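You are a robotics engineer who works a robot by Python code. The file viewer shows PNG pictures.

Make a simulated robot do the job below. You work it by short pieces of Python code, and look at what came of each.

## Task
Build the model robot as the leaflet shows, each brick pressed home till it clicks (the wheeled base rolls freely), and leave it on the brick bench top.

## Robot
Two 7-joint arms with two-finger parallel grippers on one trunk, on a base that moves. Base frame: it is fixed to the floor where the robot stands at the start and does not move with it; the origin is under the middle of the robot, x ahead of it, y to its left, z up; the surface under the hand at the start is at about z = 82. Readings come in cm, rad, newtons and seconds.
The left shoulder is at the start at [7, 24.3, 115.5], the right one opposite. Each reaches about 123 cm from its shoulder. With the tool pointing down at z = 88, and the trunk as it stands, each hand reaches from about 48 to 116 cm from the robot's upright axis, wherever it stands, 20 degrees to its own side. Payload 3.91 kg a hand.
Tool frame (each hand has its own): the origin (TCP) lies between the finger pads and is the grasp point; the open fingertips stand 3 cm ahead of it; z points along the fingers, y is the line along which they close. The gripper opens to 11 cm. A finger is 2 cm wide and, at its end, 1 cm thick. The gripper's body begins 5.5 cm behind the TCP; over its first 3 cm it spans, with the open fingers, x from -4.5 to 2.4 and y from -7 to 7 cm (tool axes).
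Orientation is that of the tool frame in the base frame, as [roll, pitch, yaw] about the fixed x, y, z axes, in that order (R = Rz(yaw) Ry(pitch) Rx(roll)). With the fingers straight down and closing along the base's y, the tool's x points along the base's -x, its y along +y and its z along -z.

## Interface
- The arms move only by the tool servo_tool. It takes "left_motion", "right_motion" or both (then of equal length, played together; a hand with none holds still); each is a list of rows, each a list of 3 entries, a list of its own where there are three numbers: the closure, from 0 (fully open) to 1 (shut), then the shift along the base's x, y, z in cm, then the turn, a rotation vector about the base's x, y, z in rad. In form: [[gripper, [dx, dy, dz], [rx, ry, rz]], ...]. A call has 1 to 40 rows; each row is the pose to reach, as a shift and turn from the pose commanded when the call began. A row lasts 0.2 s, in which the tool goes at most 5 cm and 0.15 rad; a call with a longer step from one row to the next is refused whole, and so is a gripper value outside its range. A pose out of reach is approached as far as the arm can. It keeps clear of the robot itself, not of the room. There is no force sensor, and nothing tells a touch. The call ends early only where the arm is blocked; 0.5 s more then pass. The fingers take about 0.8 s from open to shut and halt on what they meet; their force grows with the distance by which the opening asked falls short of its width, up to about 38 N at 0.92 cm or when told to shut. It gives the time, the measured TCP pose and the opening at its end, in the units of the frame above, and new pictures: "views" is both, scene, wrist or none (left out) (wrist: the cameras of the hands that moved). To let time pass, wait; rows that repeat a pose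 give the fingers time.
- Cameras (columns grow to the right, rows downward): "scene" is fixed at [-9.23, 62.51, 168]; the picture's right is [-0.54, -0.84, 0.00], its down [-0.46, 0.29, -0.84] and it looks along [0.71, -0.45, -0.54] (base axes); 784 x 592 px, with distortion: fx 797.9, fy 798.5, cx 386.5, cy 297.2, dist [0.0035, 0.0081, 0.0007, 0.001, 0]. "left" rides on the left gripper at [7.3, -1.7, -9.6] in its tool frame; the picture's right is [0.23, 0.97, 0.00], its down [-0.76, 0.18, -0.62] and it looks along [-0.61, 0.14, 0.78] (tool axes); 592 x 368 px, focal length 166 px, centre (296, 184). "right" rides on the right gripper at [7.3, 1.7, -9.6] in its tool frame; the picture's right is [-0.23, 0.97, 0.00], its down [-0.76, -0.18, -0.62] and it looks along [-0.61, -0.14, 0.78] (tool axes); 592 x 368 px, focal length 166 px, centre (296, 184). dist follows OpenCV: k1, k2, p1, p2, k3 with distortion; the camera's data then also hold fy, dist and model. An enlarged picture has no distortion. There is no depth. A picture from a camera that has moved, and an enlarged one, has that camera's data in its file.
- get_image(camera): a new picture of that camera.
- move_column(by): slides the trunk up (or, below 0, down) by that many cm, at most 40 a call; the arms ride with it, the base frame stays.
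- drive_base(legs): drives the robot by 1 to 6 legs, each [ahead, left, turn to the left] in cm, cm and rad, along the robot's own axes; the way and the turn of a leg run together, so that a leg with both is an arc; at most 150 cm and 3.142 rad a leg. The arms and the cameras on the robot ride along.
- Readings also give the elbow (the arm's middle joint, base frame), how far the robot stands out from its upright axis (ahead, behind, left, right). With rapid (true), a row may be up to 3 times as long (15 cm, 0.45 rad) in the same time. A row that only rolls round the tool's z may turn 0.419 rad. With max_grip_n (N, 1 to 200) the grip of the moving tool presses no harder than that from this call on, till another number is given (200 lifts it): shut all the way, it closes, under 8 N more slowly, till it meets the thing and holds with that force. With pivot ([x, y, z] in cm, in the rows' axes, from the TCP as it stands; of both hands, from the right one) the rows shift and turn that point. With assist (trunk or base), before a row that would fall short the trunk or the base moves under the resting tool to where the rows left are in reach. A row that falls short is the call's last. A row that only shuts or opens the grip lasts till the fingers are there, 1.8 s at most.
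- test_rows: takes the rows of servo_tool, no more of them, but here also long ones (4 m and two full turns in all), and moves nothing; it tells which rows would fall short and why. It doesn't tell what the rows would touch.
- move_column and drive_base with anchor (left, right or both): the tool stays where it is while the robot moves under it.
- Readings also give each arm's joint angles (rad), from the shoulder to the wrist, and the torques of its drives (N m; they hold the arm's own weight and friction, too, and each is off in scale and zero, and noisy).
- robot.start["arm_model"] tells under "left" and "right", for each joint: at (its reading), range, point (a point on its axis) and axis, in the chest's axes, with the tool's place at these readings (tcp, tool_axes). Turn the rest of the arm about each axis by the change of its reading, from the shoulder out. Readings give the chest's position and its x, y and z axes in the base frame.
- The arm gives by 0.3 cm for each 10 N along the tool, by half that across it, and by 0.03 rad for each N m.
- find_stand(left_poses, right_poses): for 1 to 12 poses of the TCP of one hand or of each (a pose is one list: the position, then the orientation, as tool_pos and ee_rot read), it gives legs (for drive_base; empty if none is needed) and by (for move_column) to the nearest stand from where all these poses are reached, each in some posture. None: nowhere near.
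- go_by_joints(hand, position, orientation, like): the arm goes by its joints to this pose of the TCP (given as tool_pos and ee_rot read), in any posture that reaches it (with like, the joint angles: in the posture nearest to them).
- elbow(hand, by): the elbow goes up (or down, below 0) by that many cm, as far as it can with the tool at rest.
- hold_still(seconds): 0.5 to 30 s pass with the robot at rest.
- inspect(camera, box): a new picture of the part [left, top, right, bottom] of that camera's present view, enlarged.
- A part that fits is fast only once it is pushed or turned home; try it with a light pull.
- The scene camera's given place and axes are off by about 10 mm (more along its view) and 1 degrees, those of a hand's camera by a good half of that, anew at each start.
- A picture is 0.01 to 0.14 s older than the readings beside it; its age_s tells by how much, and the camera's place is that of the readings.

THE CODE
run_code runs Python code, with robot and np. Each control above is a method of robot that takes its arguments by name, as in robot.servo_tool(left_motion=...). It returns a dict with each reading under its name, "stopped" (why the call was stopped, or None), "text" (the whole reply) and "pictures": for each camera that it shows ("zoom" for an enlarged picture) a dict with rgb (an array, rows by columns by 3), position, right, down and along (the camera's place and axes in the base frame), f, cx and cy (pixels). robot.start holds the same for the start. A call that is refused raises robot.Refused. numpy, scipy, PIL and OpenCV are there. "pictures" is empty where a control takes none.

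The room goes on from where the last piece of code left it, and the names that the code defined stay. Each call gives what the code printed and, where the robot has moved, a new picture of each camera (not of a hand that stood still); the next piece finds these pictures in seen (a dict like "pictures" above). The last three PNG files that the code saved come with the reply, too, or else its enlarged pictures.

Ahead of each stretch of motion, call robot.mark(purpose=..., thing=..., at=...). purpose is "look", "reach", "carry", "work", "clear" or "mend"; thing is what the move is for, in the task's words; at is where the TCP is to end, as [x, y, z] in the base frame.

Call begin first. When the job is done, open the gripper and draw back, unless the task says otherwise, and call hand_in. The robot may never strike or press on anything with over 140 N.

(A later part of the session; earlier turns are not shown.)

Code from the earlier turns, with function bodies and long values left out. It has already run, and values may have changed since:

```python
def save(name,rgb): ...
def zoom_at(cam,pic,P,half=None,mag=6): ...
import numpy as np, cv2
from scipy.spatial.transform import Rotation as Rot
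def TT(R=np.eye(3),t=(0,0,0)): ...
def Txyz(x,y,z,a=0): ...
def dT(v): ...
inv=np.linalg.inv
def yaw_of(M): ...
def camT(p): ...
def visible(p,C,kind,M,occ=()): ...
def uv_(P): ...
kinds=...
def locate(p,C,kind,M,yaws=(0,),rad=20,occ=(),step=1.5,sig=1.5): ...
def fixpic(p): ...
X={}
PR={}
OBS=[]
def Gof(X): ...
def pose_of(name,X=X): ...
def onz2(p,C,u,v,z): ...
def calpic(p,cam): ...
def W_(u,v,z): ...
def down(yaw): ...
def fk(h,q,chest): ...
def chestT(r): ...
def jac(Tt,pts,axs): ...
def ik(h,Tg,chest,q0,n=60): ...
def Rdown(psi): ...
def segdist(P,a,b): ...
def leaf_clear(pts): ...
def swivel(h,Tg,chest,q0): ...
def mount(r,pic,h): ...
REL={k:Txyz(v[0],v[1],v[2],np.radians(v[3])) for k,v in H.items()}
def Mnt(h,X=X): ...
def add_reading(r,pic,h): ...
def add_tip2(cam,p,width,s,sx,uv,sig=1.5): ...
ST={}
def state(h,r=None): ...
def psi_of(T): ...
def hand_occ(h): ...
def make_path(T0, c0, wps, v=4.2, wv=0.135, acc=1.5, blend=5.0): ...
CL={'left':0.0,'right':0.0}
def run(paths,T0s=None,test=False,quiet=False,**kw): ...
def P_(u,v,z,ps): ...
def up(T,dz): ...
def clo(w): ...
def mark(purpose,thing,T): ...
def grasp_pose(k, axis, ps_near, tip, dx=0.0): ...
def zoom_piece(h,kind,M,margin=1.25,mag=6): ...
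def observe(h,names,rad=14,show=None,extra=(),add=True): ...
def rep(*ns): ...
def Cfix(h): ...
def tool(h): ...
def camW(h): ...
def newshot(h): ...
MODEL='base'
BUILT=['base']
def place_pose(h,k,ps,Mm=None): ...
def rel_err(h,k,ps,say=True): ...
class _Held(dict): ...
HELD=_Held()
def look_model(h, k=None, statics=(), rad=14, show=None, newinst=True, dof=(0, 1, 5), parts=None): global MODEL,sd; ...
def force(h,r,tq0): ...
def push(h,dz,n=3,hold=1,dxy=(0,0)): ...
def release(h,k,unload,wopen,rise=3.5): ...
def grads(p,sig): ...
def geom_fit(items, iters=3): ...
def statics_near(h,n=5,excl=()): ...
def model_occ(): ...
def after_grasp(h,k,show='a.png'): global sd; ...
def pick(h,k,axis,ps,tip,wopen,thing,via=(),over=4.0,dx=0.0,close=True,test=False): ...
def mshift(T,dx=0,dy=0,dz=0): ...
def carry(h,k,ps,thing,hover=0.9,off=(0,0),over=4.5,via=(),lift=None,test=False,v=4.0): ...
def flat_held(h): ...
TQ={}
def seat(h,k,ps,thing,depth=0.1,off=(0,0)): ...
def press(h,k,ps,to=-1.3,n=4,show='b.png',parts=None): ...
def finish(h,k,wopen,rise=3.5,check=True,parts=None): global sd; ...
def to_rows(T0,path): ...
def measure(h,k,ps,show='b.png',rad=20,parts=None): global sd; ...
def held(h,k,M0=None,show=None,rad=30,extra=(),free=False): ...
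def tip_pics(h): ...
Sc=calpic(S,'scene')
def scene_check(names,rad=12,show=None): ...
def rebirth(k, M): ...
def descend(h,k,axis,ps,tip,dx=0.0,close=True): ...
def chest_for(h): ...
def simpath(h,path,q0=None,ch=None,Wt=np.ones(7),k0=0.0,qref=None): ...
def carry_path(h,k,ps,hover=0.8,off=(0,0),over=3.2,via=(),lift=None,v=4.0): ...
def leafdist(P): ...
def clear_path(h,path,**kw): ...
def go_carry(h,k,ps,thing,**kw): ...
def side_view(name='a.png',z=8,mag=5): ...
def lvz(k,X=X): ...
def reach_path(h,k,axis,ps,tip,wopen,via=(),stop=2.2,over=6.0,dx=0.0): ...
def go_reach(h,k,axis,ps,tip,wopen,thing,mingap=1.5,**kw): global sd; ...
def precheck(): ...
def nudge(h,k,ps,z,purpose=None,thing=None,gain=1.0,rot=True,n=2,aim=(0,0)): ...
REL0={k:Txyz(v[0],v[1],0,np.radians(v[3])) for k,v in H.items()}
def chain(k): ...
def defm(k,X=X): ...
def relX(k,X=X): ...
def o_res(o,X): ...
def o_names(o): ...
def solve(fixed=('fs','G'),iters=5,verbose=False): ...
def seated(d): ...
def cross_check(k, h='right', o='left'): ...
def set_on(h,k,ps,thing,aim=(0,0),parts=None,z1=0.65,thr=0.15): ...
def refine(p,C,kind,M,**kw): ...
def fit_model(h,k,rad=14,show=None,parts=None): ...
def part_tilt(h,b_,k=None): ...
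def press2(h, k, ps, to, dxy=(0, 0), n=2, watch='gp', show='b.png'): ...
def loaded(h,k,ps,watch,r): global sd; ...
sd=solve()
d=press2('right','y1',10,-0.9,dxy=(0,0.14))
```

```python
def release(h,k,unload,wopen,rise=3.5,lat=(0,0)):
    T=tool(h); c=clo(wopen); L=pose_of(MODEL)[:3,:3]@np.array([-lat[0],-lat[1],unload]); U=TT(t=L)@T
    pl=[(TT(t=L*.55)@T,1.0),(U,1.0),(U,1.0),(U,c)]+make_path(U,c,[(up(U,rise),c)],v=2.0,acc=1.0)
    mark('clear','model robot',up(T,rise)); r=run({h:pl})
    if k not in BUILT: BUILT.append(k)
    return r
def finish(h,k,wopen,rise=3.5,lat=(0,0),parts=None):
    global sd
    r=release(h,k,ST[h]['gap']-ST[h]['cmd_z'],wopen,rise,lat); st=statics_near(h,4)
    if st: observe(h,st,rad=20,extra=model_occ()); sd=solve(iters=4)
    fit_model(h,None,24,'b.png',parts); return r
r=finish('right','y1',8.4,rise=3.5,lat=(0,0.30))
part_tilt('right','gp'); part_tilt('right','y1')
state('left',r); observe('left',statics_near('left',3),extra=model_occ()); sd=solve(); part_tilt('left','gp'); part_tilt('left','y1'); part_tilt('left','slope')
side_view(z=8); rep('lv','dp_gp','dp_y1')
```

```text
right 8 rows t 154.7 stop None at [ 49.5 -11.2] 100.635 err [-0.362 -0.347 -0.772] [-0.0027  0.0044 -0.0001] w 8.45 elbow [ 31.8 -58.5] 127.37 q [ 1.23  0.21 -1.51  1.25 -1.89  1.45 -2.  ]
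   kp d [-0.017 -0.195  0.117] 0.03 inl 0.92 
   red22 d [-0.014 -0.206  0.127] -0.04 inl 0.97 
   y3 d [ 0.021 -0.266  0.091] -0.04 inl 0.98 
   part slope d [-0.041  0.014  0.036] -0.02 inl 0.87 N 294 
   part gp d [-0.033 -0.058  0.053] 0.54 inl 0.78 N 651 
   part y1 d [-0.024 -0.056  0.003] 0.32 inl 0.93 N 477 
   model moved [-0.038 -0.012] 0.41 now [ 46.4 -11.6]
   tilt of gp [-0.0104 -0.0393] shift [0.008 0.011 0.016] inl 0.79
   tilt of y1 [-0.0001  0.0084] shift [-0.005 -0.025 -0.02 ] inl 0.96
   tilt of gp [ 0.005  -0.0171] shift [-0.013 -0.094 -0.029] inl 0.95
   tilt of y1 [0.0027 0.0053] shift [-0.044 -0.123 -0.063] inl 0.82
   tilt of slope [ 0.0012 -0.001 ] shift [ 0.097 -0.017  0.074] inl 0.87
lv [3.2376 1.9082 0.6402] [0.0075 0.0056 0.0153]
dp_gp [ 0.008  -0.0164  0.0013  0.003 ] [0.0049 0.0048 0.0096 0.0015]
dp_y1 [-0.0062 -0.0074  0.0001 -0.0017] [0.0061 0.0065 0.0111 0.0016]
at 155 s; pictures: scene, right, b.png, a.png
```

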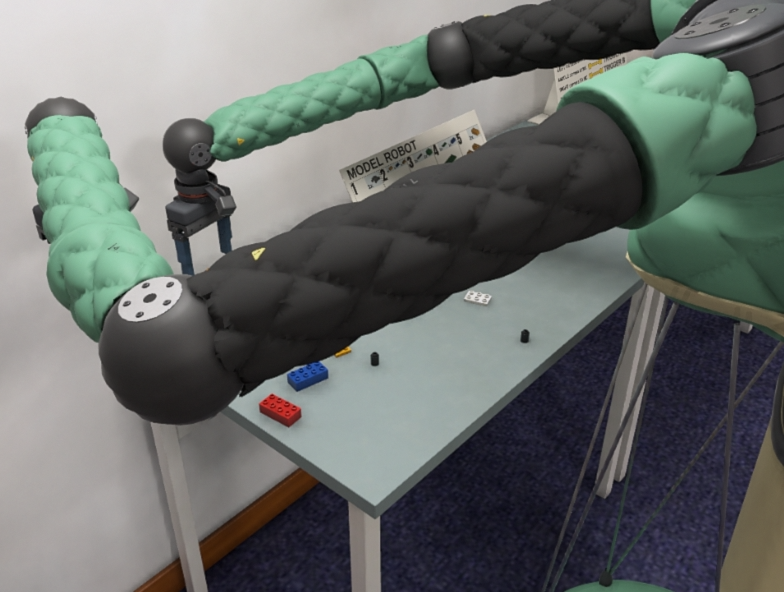

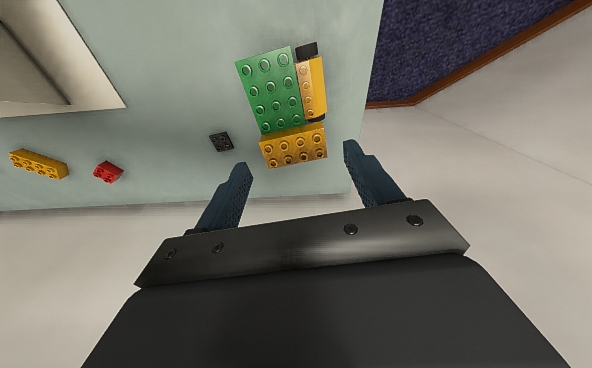

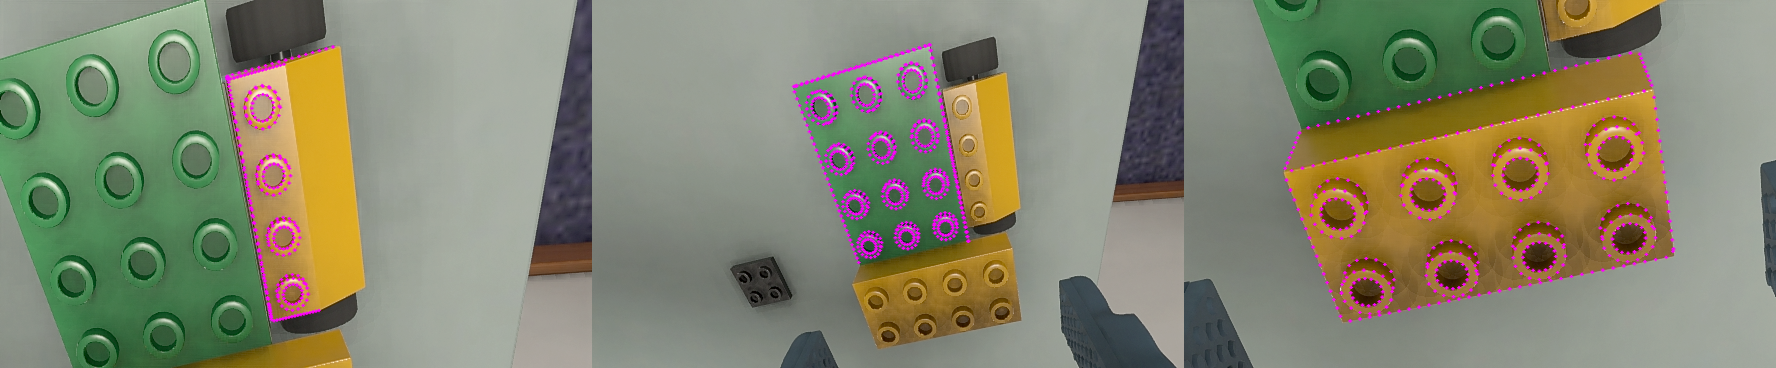

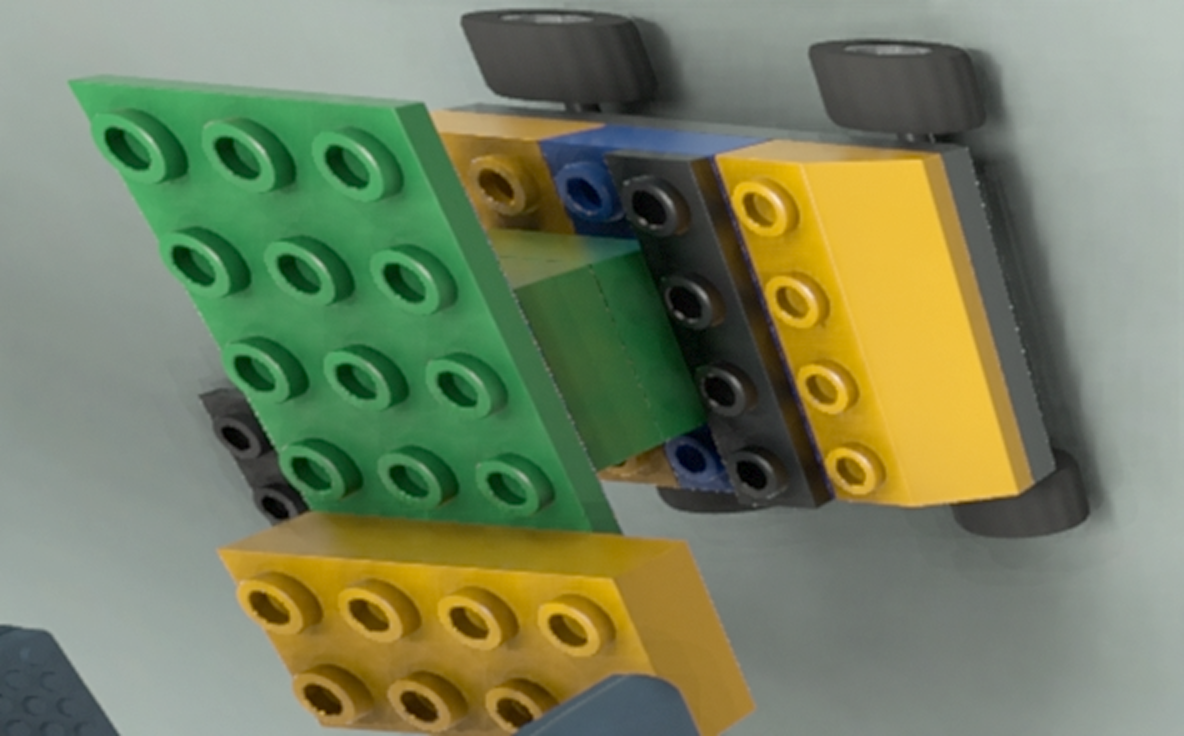

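```python
for o in OBS:
    if o.get('inst')==MODEL and o.get('part') in('gp','y1'): o['off']=True
sd=solve(); rep('lv','dp_gp')
def make_path2(T0,c0,wps,v=4.0,wv=0.135,acc=1.1,blend=5.0):
    K=[np.r_[T0[:3,3],0,0,0,c0]]; bl=[0]
    for wp in wps:
        K.append(np.r_[wp[0][:3,3],Rot.from_matrix(wp[0][:3,:3]@T0[:3,:3].T).as_rotvec(),wp[1]]); bl.append(wp[2] if len(wp)>2 else blend)
    K=np.array(K); D=[K[0]]
    for i in range(1,len(K)-1):
        a,b,c=K[i-1],K[i],K[i+1]; la=np.linalg.norm((b-a)[:3])+1e-6; lc=np.linalg.norm((c-b)[:3])+1e-6
        p=b+(a-b)*min(.5 if i>1 else .9,bl[i]/la); q=b+(c-b)*min(.5 if i<len(K)-2 else .9,bl[i]/lc)
        for t in np.linspace(0,1,15): D.append((1-t)**2*p+2*t*(1-t)*b+t*t*q)
    D.append(K[-1]); D=np.array(D); d=np.diff(D,axis=0)
    L=np.maximum.reduce([np.linalg.norm(d[:,:3],axis=1)/v,np.linalg.norm(d[:,3:6],axis=1)/wv,np.abs(d[:,6])/.25])+1e-9
    s=np.r_[0,np.cumsum(L)]; S_=s[-1]; ta=v/acc
    if S_>=ta: Tt=S_+ta; vm=1
    else: Tt=2*np.sqrt(S_*ta); vm=np.sqrt(S_/ta); ta=Tt/2
    N=max(1,int(np.ceil(Tt))); t=np.arange(1,N+1)*Tt/N
    ss=np.where(t<ta,.5*vm*t*t/ta,np.where(t>Tt-ta,S_-.5*vm*(Tt-t)**2/ta,vm*(t-ta/2)))
    Q=np.c_[[np.interp(ss,s,D[:,j]) for j in range(7)]].T
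    return [(TT(Rot.from_rotvec(q[3:6]).as_matrix()@T0[:3,:3],q[:3]),float(np.clip(q[6],0,1))) for q in Q]
RH=np.array([[0,0,-1],[0,1,0],[1,0,0.]])
def hold_pose(x,z,y=0): return pose_of(MODEL)@TT(RH,(x,y,z))
Tpre=hold_pose(9.5,9.55); print(uv_(Tpre[:3,3]),Tpre[2,3])
pl=make_path2(tool('left'),CL['left'],[(hold_pose(16,12),clo(8.8),6),(Tpre,clo(8.8))])
o=simpath('left',pl+make_path2(Tpre,0,[(hold_pose(0,9.55),0)]))
for i in list(range(0,len(o),3))+[len(o)-1]: print(o[i][0].round(2),'elbow',uv_(o[i][1][3]),o[i][1][3][2].round(0),'wrist',uv_(o[i][1][5]),o[i][1][5][2].round(1))
run({'left':pl+make_path2(Tpre,clo(8.8),[(hold_pose(0,9.55),clo(8.8))])},test=True)
p=zoom_piece('left','b22',pose_of(MODEL)@REL['g2']); save('a.png',cv2.resize((255*(p['rgb']/255.)**.6).astype(np.uint8)[60:310,150:450],None,fx=4,fy=4,interpolation=cv2.INTER_CUBIC))
```

```text
lv [3.2381 1.9073 0.64  ] [0.0075 0.0056 0.02  ]
dp_gp [ 0.008  -0.0087 -0.0005  0.0024] [0.0051 0.0049 0.0097 0.0015]
[44.9 -2.3] 91.46541552848433
[ 1.17  0.9  -1.22  1.62  1.34 -1.61  0.42] elbow [-7.9 31.3] 131.0 wrist [39.3 14.5] 131.8
[ 1.13  0.85 -1.19  1.51  1.5  -1.65  0.52] elbow [-6.1 29.8] 129.0 wrist [42.1 16.5] 129.0
[ 1.07  0.78 -1.14  1.34  1.74 -1.69  0.67] elbow [-4.2 27.6] 126.0 wrist [45.2 19.7] 123.4
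[ 0.99  0.72 -1.08  1.19  1.96 -1.69  0.83] elbow [-3.2 25.2] 122.0 wrist [46.4 22.6] 116.3
[ 0.9   0.66 -1.02  1.06  2.18 -1.65  0.99] elbow [-3.3 22.8] 118.0 wrist [45.8 24.3] 108.3
[ 0.8   0.61 -0.94  0.99  2.38 -1.56  1.15] elbow [-4.4 20.2] 114.0 wrist [43.7 23.9] 100.0
[ 0.7   0.54 -0.89  0.98  2.51 -1.4   1.27] elbow [-5.5 16.6] 109.0 wrist [41.7 18.5] 92.3
[ 0.69  0.52 -0.9   0.98  2.5  -1.37  1.27] elbow [-5.1 15.5] 108.0 wrist [42. 16.] 91.5
[ 0.68  0.47 -0.91  1.04  2.48 -1.28  1.29] elbow [-4.3 13.4] 107.0 wrist [43.1  9.2] 91.5
[ 0.68  0.46 -0.92  1.05  2.47 -1.25  1.3 ] elbow [-4.  12.6] 107.0 wrist [43.4  7.1] 91.5
27 rows: every row is in reach
at 155 s; pictures: scene, a.png
```

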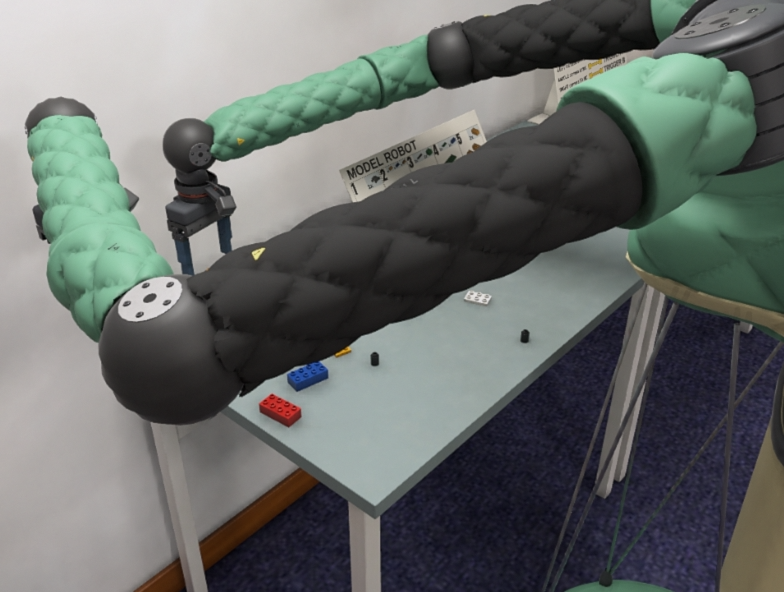

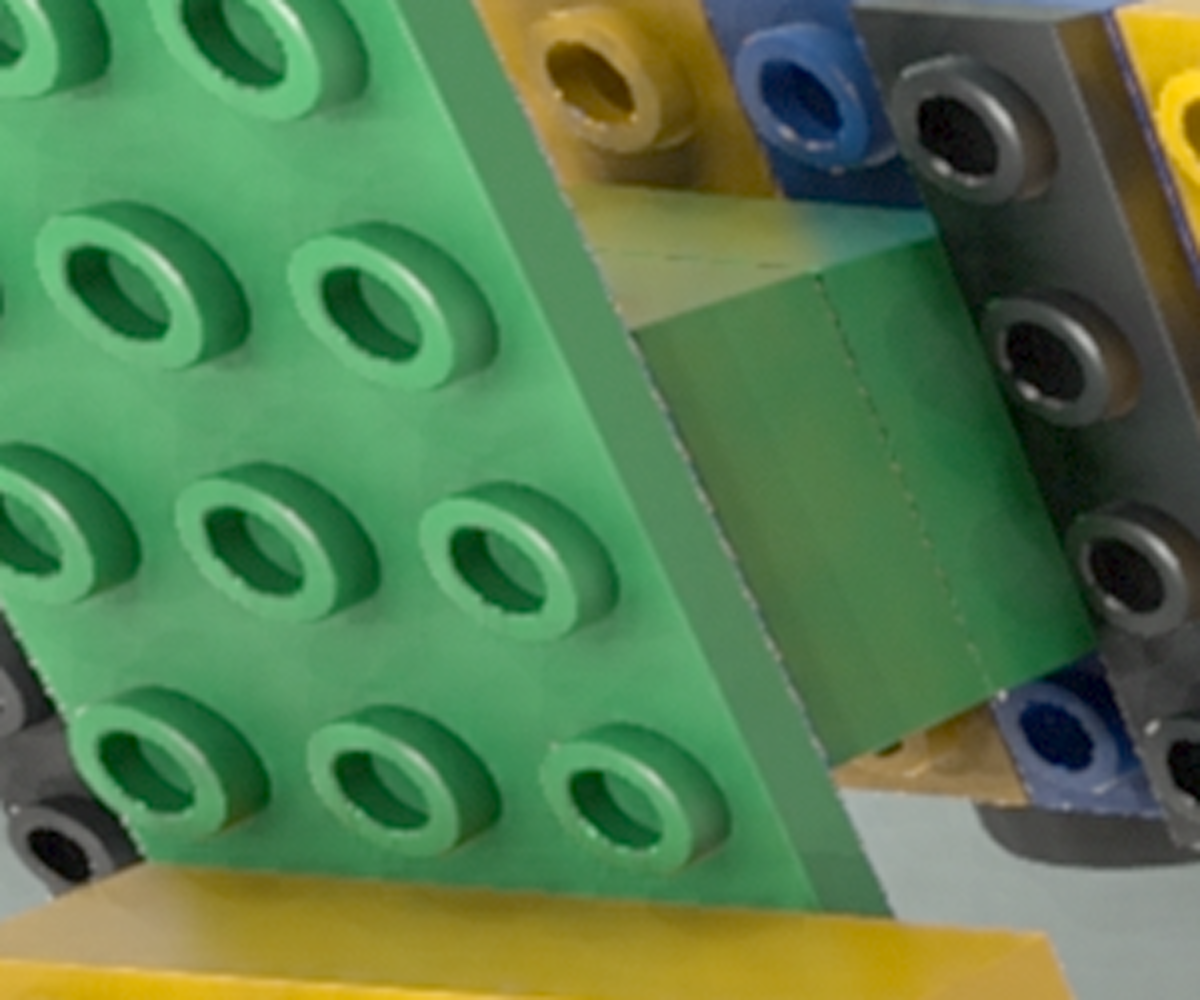

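```python
mark('reach','model robot, to steady it by its blue chest brick',hold_pose(0,9.8))
r=run({'left':pl})
observe('left',statics_near('left',4),rad=20,extra=model_occ()); sd=solve()
for b_ in('slope','k14','g2','gp','y1'): part_tilt('left',b_)
p=zoom_piece('left','p36',pose_of(MODEL)@Txyz(0,0,-1.5)@REL['gp'],margin=1.5); save('a.png',cv2.resize((255*(p['rgb']/255.)**.7).astype(np.uint8),None,fx=2,fy=2,interpolation=cv2.INTER_CUBIC))
print((inv(pose_of(MODEL))@tool('left')).round(4))
```

```text
left 21 rows t 159.9 stop None at [44.7 -2.4] 91.456 err [-0.145 -0.236 -0.009] [-0.0043 -0.0015 -0.0023] w 8.75 elbow [-6.  14.4] 109.17 q [ 0.69  0.51 -0.88  0.97  2.49 -1.39  1.26]
   kp d [-0.028 -0.245 -0.057] -0.13 inl 0.79 
   c1 d [-0.304 -0.363 -0.064] 0.0 inl 0.63 
   tilt of slope [0.0232 0.0044] shift [ 0.062 -0.044  0.025] inl 0.9
   tilt of k14 [0.0295 0.0081] shift [-0.026 -0.039 -0.004] inl 0.81
   tilt of g2 [-0.0541 -0.0114] shift [ 0.037 -0.035 -0.076] inl 0.99
   tilt of gp [ 0.0035 -0.0195] shift [-0.009 -0.098  0.03 ] inl 0.78
   tilt of y1 [0.0012 0.0047] shift [ 0.058 -0.11   0.023] inl 0.77
[[ 0.0044  0.0011 -1.      9.3038]
 [-0.0001  1.      0.0011  0.0988]
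 [ 1.      0.0001  0.0044  9.4738]
 [ 0.      0.      0.      1.    ]]
at 160 s; pictures: scene, left, a.png
```

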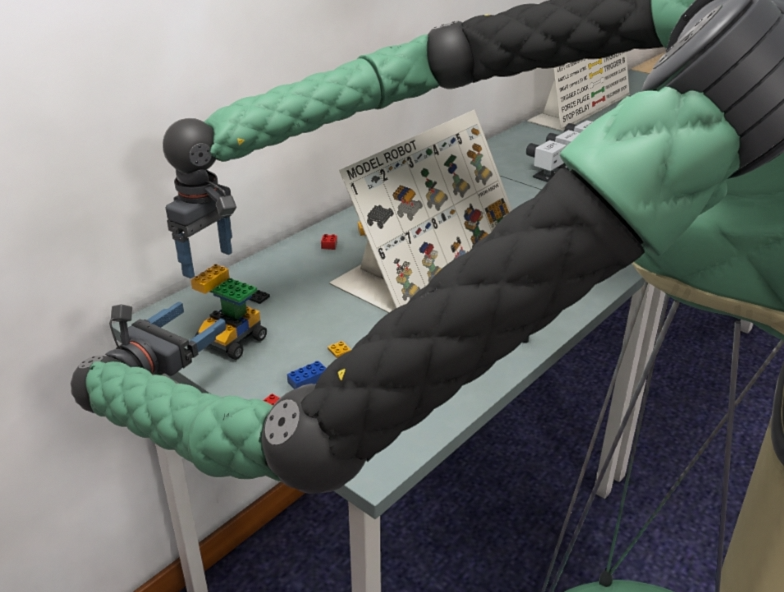

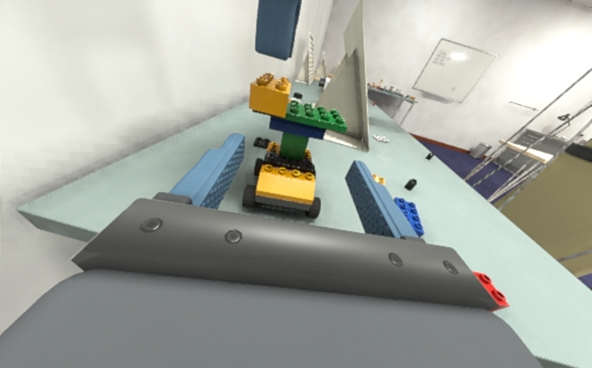

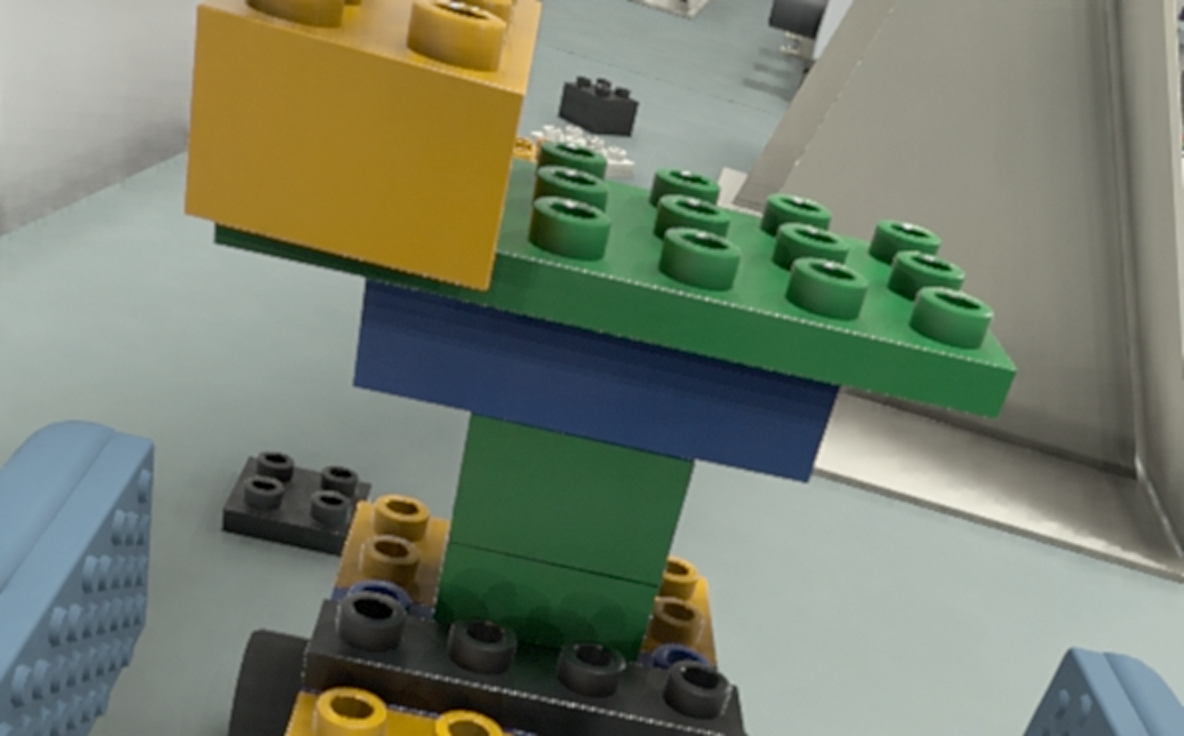

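```python
T1=hold_pose(0.0,9.5)
pl=make_path2(tool('left'),CL['left'],[(T1,CL['left'])],v=2.5,acc=0.8)
r=run({'left':pl})
def front_fit(parts=('slope','k14','g2','b3','gp','y1'),k=None,h='right'):
    for b_ in parts:
        C=camW('left'); Mm=pose_of(MODEL); M0=Mm@REL[b_]; occ=[hand_occ('left'),hand_occ('right')]+([(kinds[k],tool(h)@HELD[h])] if k else [])+[(kinds[c_],Mm@REL[c_]) for c_ in BUILT if c_!=b_]
        if len(visible(ST['left']['pic'],C,kinds[b_],M0,occ)[0])<25: continue
        p=zoom_piece('left',kinds[b_],M0); M=locate(p,C,kinds[b_],M0,rad=16,occ=occ)
        if M is None: continue
        M,info=refine(p,C,kinds[b_],M,dof=(0,1,2,3 if abs(yaw_of(REL0[b_]))<.1 else 4),ws=(6,5,4,3,2,1.5),occ=occ)
        if info: D=inv(Mm)@M; print('   front',b_,'roll',D[1,2].round(4),'shift',(D[:3,3]-REL[b_][:3,3]).round(3),'inl',round(info['inl'],2),info['N'])
observe('left',statics_near('left',4),rad=20,extra=model_occ()); sd=solve()
front_fit(); print((inv(pose_of(MODEL))@tool('left')).round(4))
p=zoom_at('scene',Sc,pose_of(MODEL)[:3,3]+[0,0,8]); save('a.png',cv2.resize((255*(p['rgb']/255.)**.7).astype(np.uint8),None,fx=1.6,fy=1.6,interpolation=cv2.INTER_CUBIC))
p=zoom_piece('left','p36',pose_of(MODEL)@Txyz(0,0,-0.8)@REL['gp'],margin=1.15); save('b.png',cv2.resize((255*(p['rgb']/255.)**.7).astype(np.uint8),None,fx=2,fy=2,interpolation=cv2.INTER_CUBIC))
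```

```text
left 7 rows t 161.7 stop None at [ 46.4 -11.8] 91.65 err [ 0.101 -0.184  0.232] [-0.0008  0.0029 -0.0014] w 8.75 elbow [-5.  11.6] 107.81 q [ 0.67  0.44 -0.9   1.04  2.45 -1.27  1.3 ]
   c1 d [ 0.082 -0.164  0.132] -0.0 inl 0.74 
   w1 d [0.311 0.981 0.434] 0.16 inl 0.87 
   front g2 roll -0.0178 shift [ 0.032 -0.027  0.037] inl 1.0 61
   front gp roll -0.0192 shift [ 0.028 -0.1    0.076] inl 0.87 572
   front y1 roll 0.0057 shift [ 0.076 -0.106  0.076] inl 0.75 414
[[-0.      0.002  -1.     -0.0685]
 [-0.003   1.      0.002  -0.0139]
 [ 1.      0.003  -0.      9.5871]
 [ 0.      0.      0.      1.    ]]
at 162 s; pictures: scene, left, a.png, b.png
```

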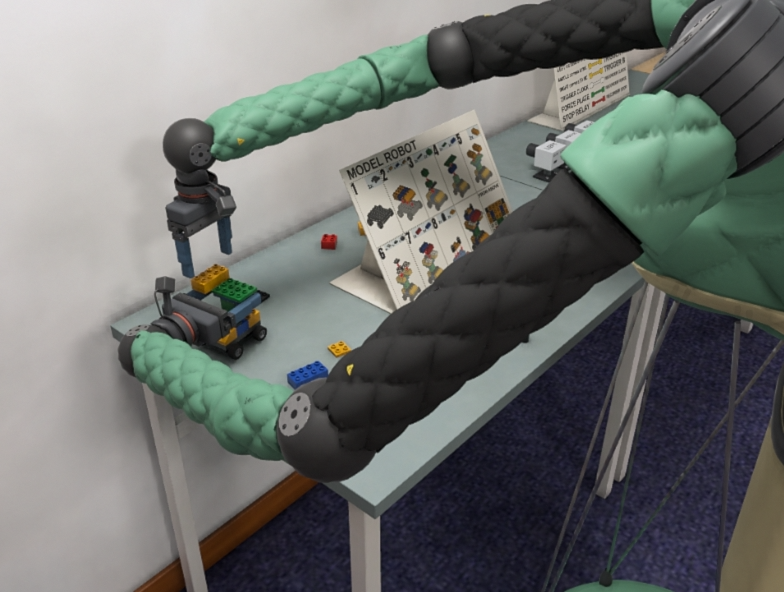

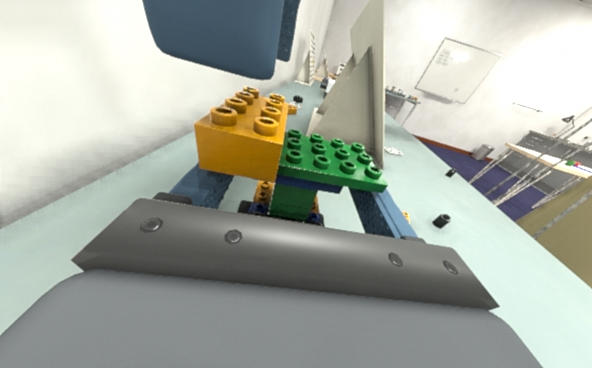

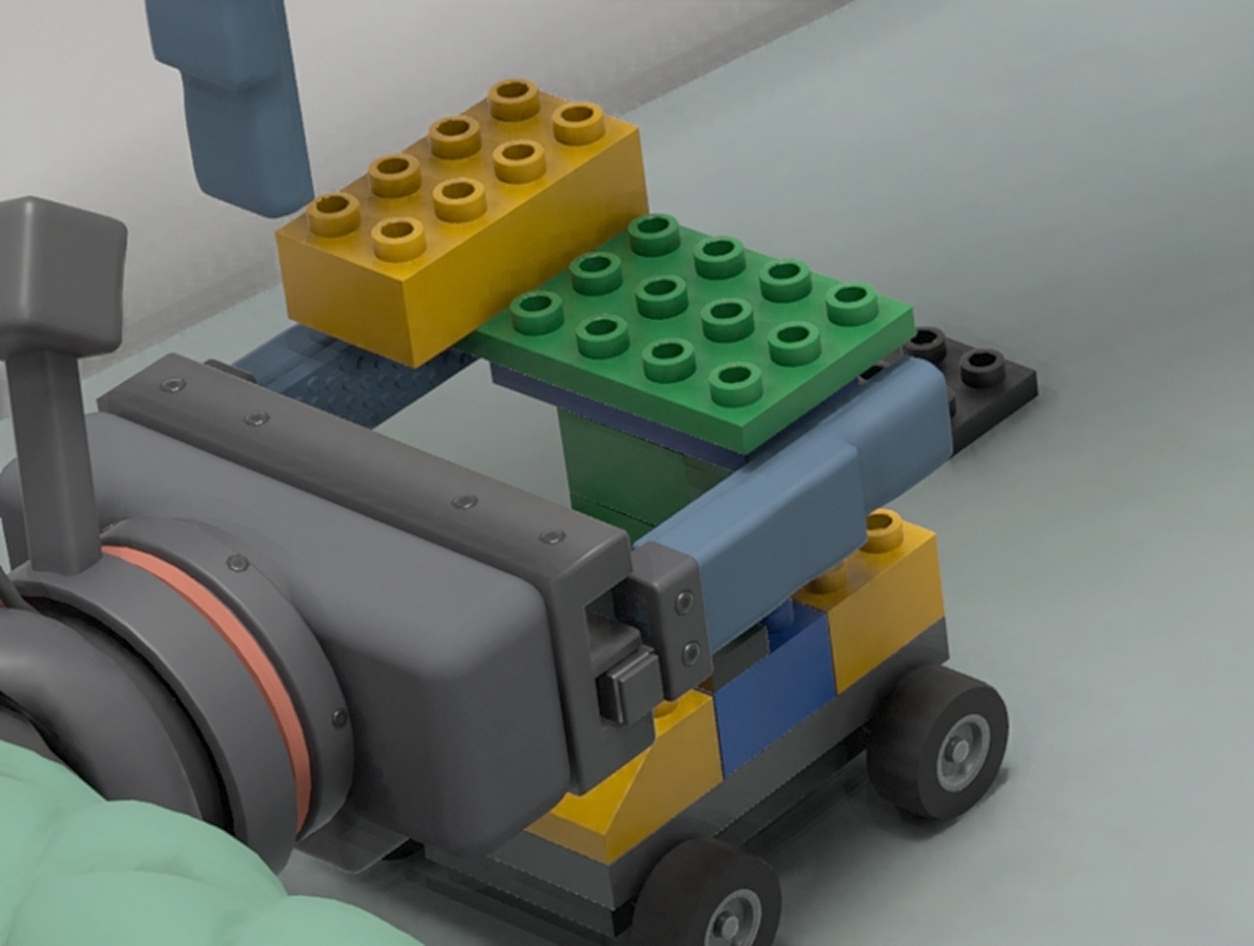

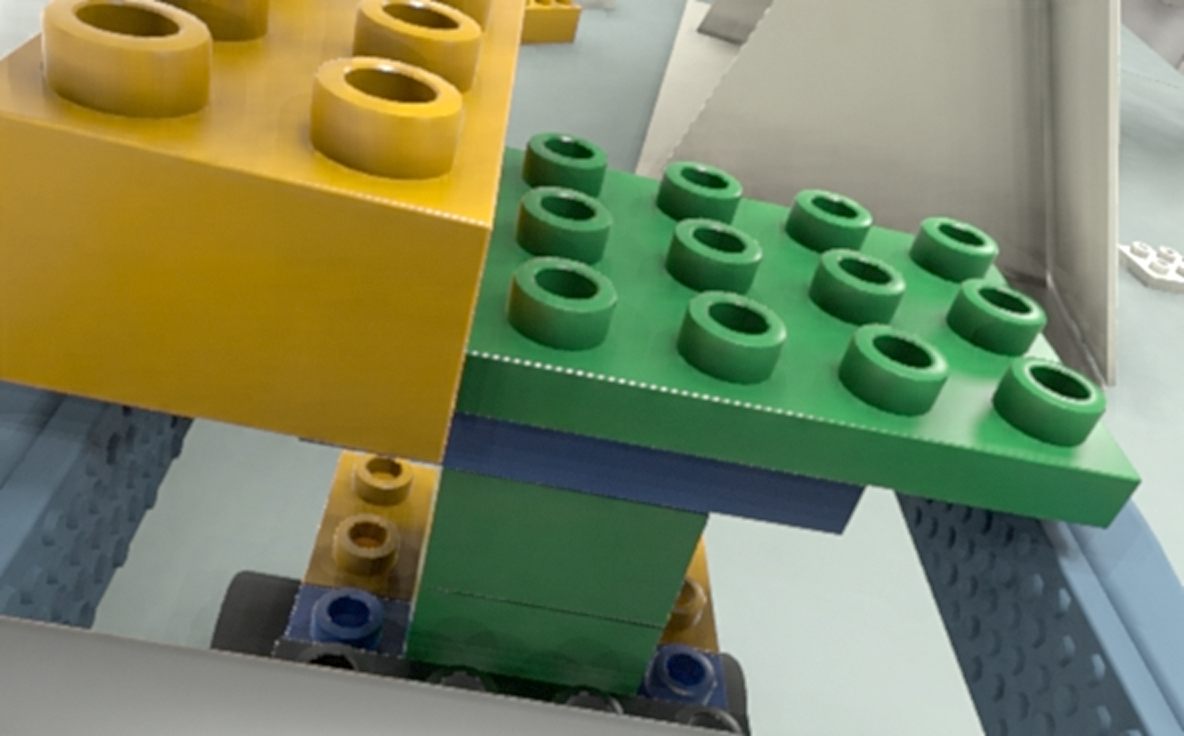

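```python
T=tool('left'); Rm=pose_of(MODEL)[:3,:3]; c0=CL['left']
A=TT(t=Rm@[0,-0.02,0.27])@T
B=A.copy(); B[:3,3]+=[0,0,-0.38]; B[:3,:3]=Rot.from_rotvec(Rm@[0,-0.007,0]).as_matrix()@A[:3,:3]
Bh=A.copy(); Bh[:3,3]+=[0,0,-0.19]
TQ['left']=np.array(r['left_joint torques'])
mark('work','hold the model robot down by its blue chest brick',B)
r=run({'left':[(A,c0),(A,c0),(A,1.0),(Bh,1.0),(B,1.0)]})
print(force('left',r,TQ['left']))
observe('left',statics_near('left',4),rad=20,extra=model_occ()); sd=solve()
front_fit(); print((inv(pose_of(MODEL))@tool('left')).round(4))
def scene_parts(parts,show='a.png',extra=(),dof=range(6)):
    Mm=pose_of(MODEL); p=fixpic(zoom_at('scene',Sc,Mm[:3,3]+[0,0,9])); C=camT(p)@dT(X['scene']); items=[]
    for b_ in parts:
        M0=Mm@REL[b_]; occ=[hand_occ('left'),hand_occ('right'),(([((-4.5,-7,-24),(2.6,7,-8))],[]),tool('left'))]+list(extra)+[(kinds[c_],Mm@REL[c_]) for c_ in BUILT if c_!=b_]
        M=locate(p,C,kinds[b_],M0,rad=9,occ=occ)
        if M is None: continue
        M,info=refine(p,C,kinds[b_],M,dof=(0,1,5),ws=(3,2),occ=occ); M6,i6=refine(p,C,kinds[b_],M,dof=(0,1,3,4,5),ws=(3,2,1.5),occ=occ)
        if i6: D=inv(Mm)@M6; print('   scene',b_,'tilt',D[:2,2].round(4),'shift',((inv(Mm)@M)[:3,3]-REL[b_][:3,3]).round(3),'yaw',np.degrees(yaw_of(inv(M0)@M)).round(2),'inl',round(i6['inl'],2),i6['N'])
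    if show: save(show,cv2.resize((255*(p['rgb']/255.)**.7).astype(np.uint8),None,fx=1.6,fy=1.6,interpolation=cv2.INTER_CUBIC))
scene_parts(['y2','gp','y1'])
```

```text
left 5 rows t 163.3 stop None at [ 46.5 -11.6] 91.82 err [0.071 0.112 0.39 ] [-0.0015 -0.0023 -0.002 ] w 6.33 elbow [-4.8 11.8] 107.81 q [ 0.68  0.44 -0.9   1.04  2.45 -1.27  1.3 ]
[0.8 0.3 5.1]
   yp d [0.033 0.025 0.087] -0.03 inl 0.97 
   c1 d [0.024 0.041 0.108] 0.0 inl 0.8 
   w1 d [0.307 1.587 0.545] 0.27 inl 0.85 
   front g2 roll -0.0087 shift [ 0.068 -0.045  0.029] inl 0.8 60
   front gp roll -0.0067 shift [ 0.114 -0.094  0.055] inl 0.92 580
   front y1 roll 0.0153 shift [ 0.094 -0.098  0.074] inl 0.83 349
[[-0.0042  0.0031 -1.     -0.0219]
 [-0.0006  1.      0.0031 -0.0552]
 [ 1.      0.0006 -0.0042  9.7667]
 [ 0.      0.      0.      1.    ]]
   scene y2 tilt [ 0.0025 -0.0058] shift [ 0.095 -0.001 -0.   ] yaw -0.47 inl 0.91 149
   scene gp tilt [-0.001  -0.0056] shift [ 0.04  -0.131  0.   ] yaw -0.01 inl 0.96 640
   scene y1 tilt [0.0001 0.0175] shift [ 0.013 -0.115  0.   ] yaw -0.45 inl 0.94 471
at 163 s; pictures: scene, left, a.png
```

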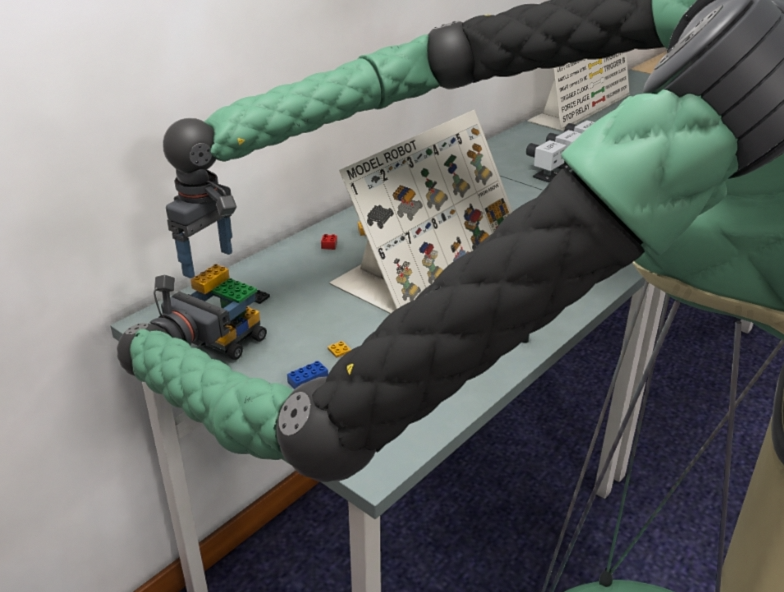

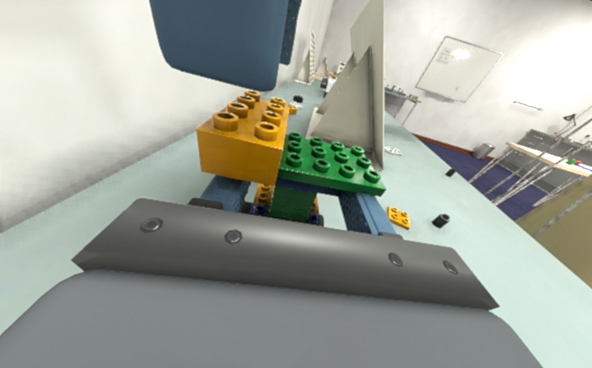

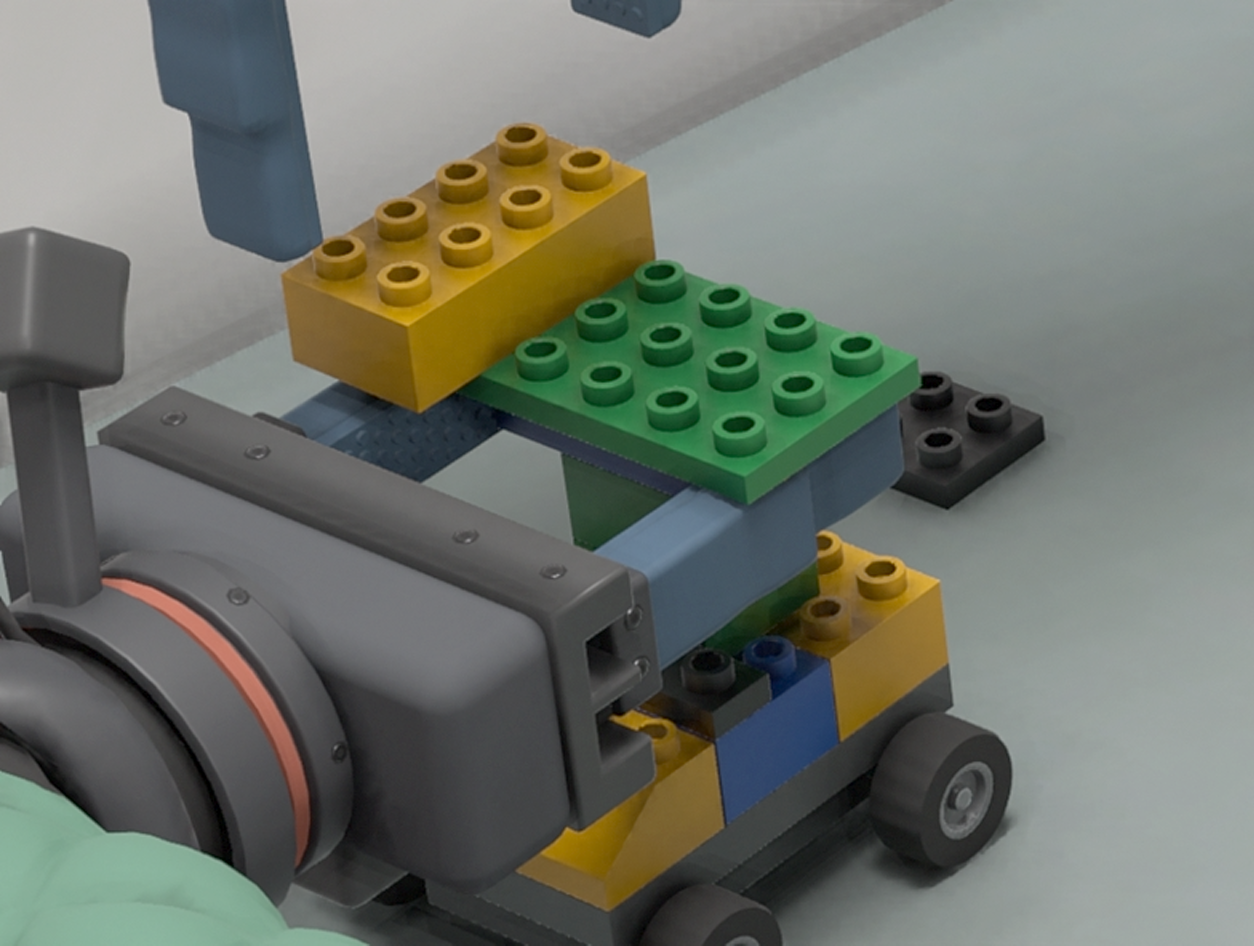

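```python
PR['lv']=(np.array([3.22,1.92,0.64]),np.array([.05,.001,.001]))
r=push('left',0.5,n=2,hold=0); print(force('left',r,TQ['left']))
observe('left',statics_near('left',4),rad=20,extra=model_occ()); sd=solve(); rep('lv')
front_fit(); print((inv(pose_of(MODEL))@tool('left')).round(4))
scene_parts(['y2','b2','gp','y1'])
```

```text
left 2 rows t 163.9 stop None at [ 46.4 -11.8] 91.661 err [ 0.014 -0.161  0.435] [-0.0011 -0.0034 -0.0005] w 6.33 elbow [-4.7 11.2] 107.81 q [ 0.68  0.44 -0.9   1.03  2.45 -1.28  1.3 ]
[-6.6 -3.3 19.2]
   yp d [-0.032 -0.129 -0.028] 0.03 inl 0.97 
   c1 d [-0.043 -0.143 -0.017] -0.0 inl 0.76 
   w1 d [0.297 1.456 0.454] 0.35 inl 0.83 
lv [3.2373 1.9196 0.64  ] [0.0074 0.001  0.001 ]
   front g2 roll -0.0149 shift [-0.011 -0.021 -0.022] inl 0.83 60
   front gp roll -0.002 shift [ 0.038 -0.072 -0.003] inl 0.9 580
   front y1 roll 0.0199 shift [ 0.013 -0.071  0.023] inl 0.78 376
[[-0.0017  0.0041 -1.     -0.1161]
 [ 0.0029  1.      0.0041 -0.034 ]
 [ 1.     -0.0029 -0.0017  9.71  ]
 [ 0.      0.      0.      1.    ]]
   scene y2 tilt [ 0.004  -0.0079] shift [-0.002 -0.004 -0.   ] yaw -0.51 inl 0.93 150
   scene b2 tilt [ 0.0102 -0.015 ] shift [-0.061 -0.024  0.   ] yaw -1.76 inl 0.89 82
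   scene gp tilt [ 0.0024 -0.0012] shift [-0.005 -0.078 -0.   ] yaw -0.19 inl 0.96 646
   scene y1 tilt [0.0037 0.0228] shift [-0.046 -0.074 -0.   ] yaw -0.43 inl 0.94 473
at 164 s; pictures: scene, left, a.png
```

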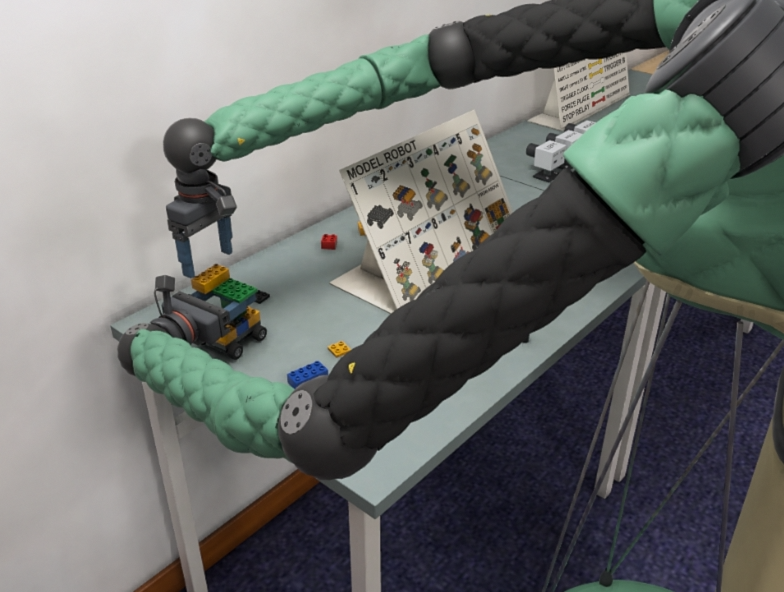

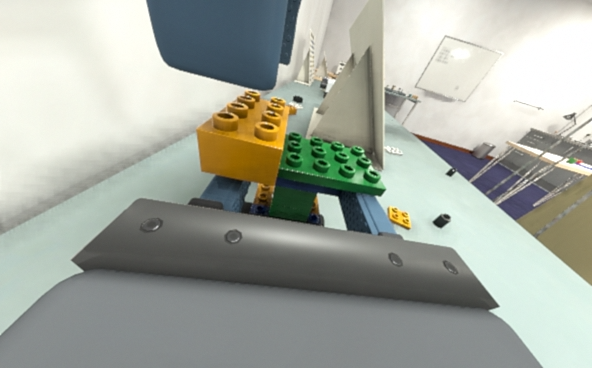

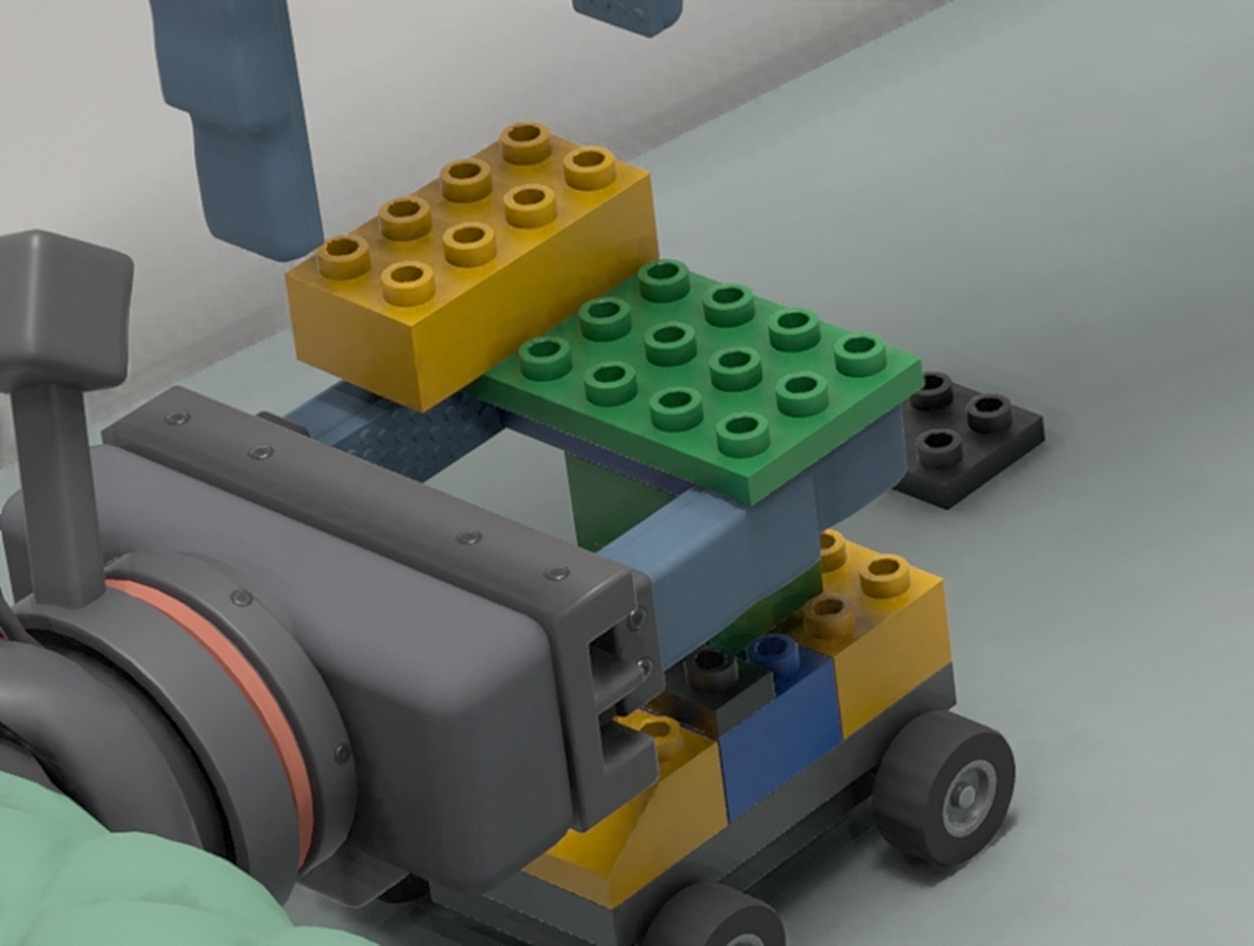

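```python
v=pose_of(MODEL)[:3,:3]@[0,0.22,0]
r=push('left',0.0,n=2,hold=0,dxy=v[:2]); print(force('left',r,TQ['left']),'model frame',(pose_of(MODEL)[:3,:3].T@force('left',r,TQ['left'])).round(1))
observe('left',[k for k in statics_near('left',4) if k!='w1'],rad=20,extra=model_occ()); sd=solve()
front_fit(); print((inv(pose_of(MODEL))@tool('left')).round(4))
scene_parts(['y2','gp','y1'])
p=zoom_piece('left','b22',pose_of(MODEL)@Txyz(0,0,-0.8)@REL['g2'],margin=1.15); save('b.png',cv2.resize((255*(p['rgb']/255.)**.55).astype(np.uint8),None,fx=2,fy=2,interpolation=cv2.INTER_CUBIC))
```

```text
left 2 rows t 164.5 stop None at [ 46.4 -11.9] 91.663 err [ 0.207 -0.007 -0.009] [-0.0001  0.0003  0.0007] w 6.33 elbow [-4.7 11.2] 107.81 q [ 0.68  0.44 -0.9   1.03  2.45 -1.27  1.3 ]
[-3.4 -3.6 20.3] model frame [-1.8  4.6 20.3]
   yp d [-0.029 -0.12  -0.029] 0.03 inl 0.97 
   c1 d [-0.034 -0.128 -0.017] -0.0 inl 0.79 
   front g2 roll -0.0157 shift [-0.058 -0.022 -0.026] inl 0.88 59
   front gp roll -0.002 shift [-0.012 -0.071 -0.007] inl 0.9 580
   front y1 roll 0.0204 shift [-0.041 -0.072  0.017] inl 0.81 371
[[-0.0017  0.004  -1.     -0.1668]
 [ 0.0032  1.      0.004  -0.0336]
 [ 1.     -0.0031 -0.0017  9.706 ]
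 [ 0.      0.      0.      1.    ]]
   scene y2 tilt [ 0.0017 -0.0071] shift [-0.047 -0.005 -0.   ] yaw -0.54 inl 0.93 151
   scene gp tilt [ 0.0028 -0.0008] shift [-0.045 -0.073  0.   ] yaw -0.16 inl 0.95 646
   scene y1 tilt [0.0039 0.0226] shift [-0.088 -0.072  0.   ] yaw -0.43 inl 0.95 475
at 165 s; pictures: scene, left, a.png, b.png
```

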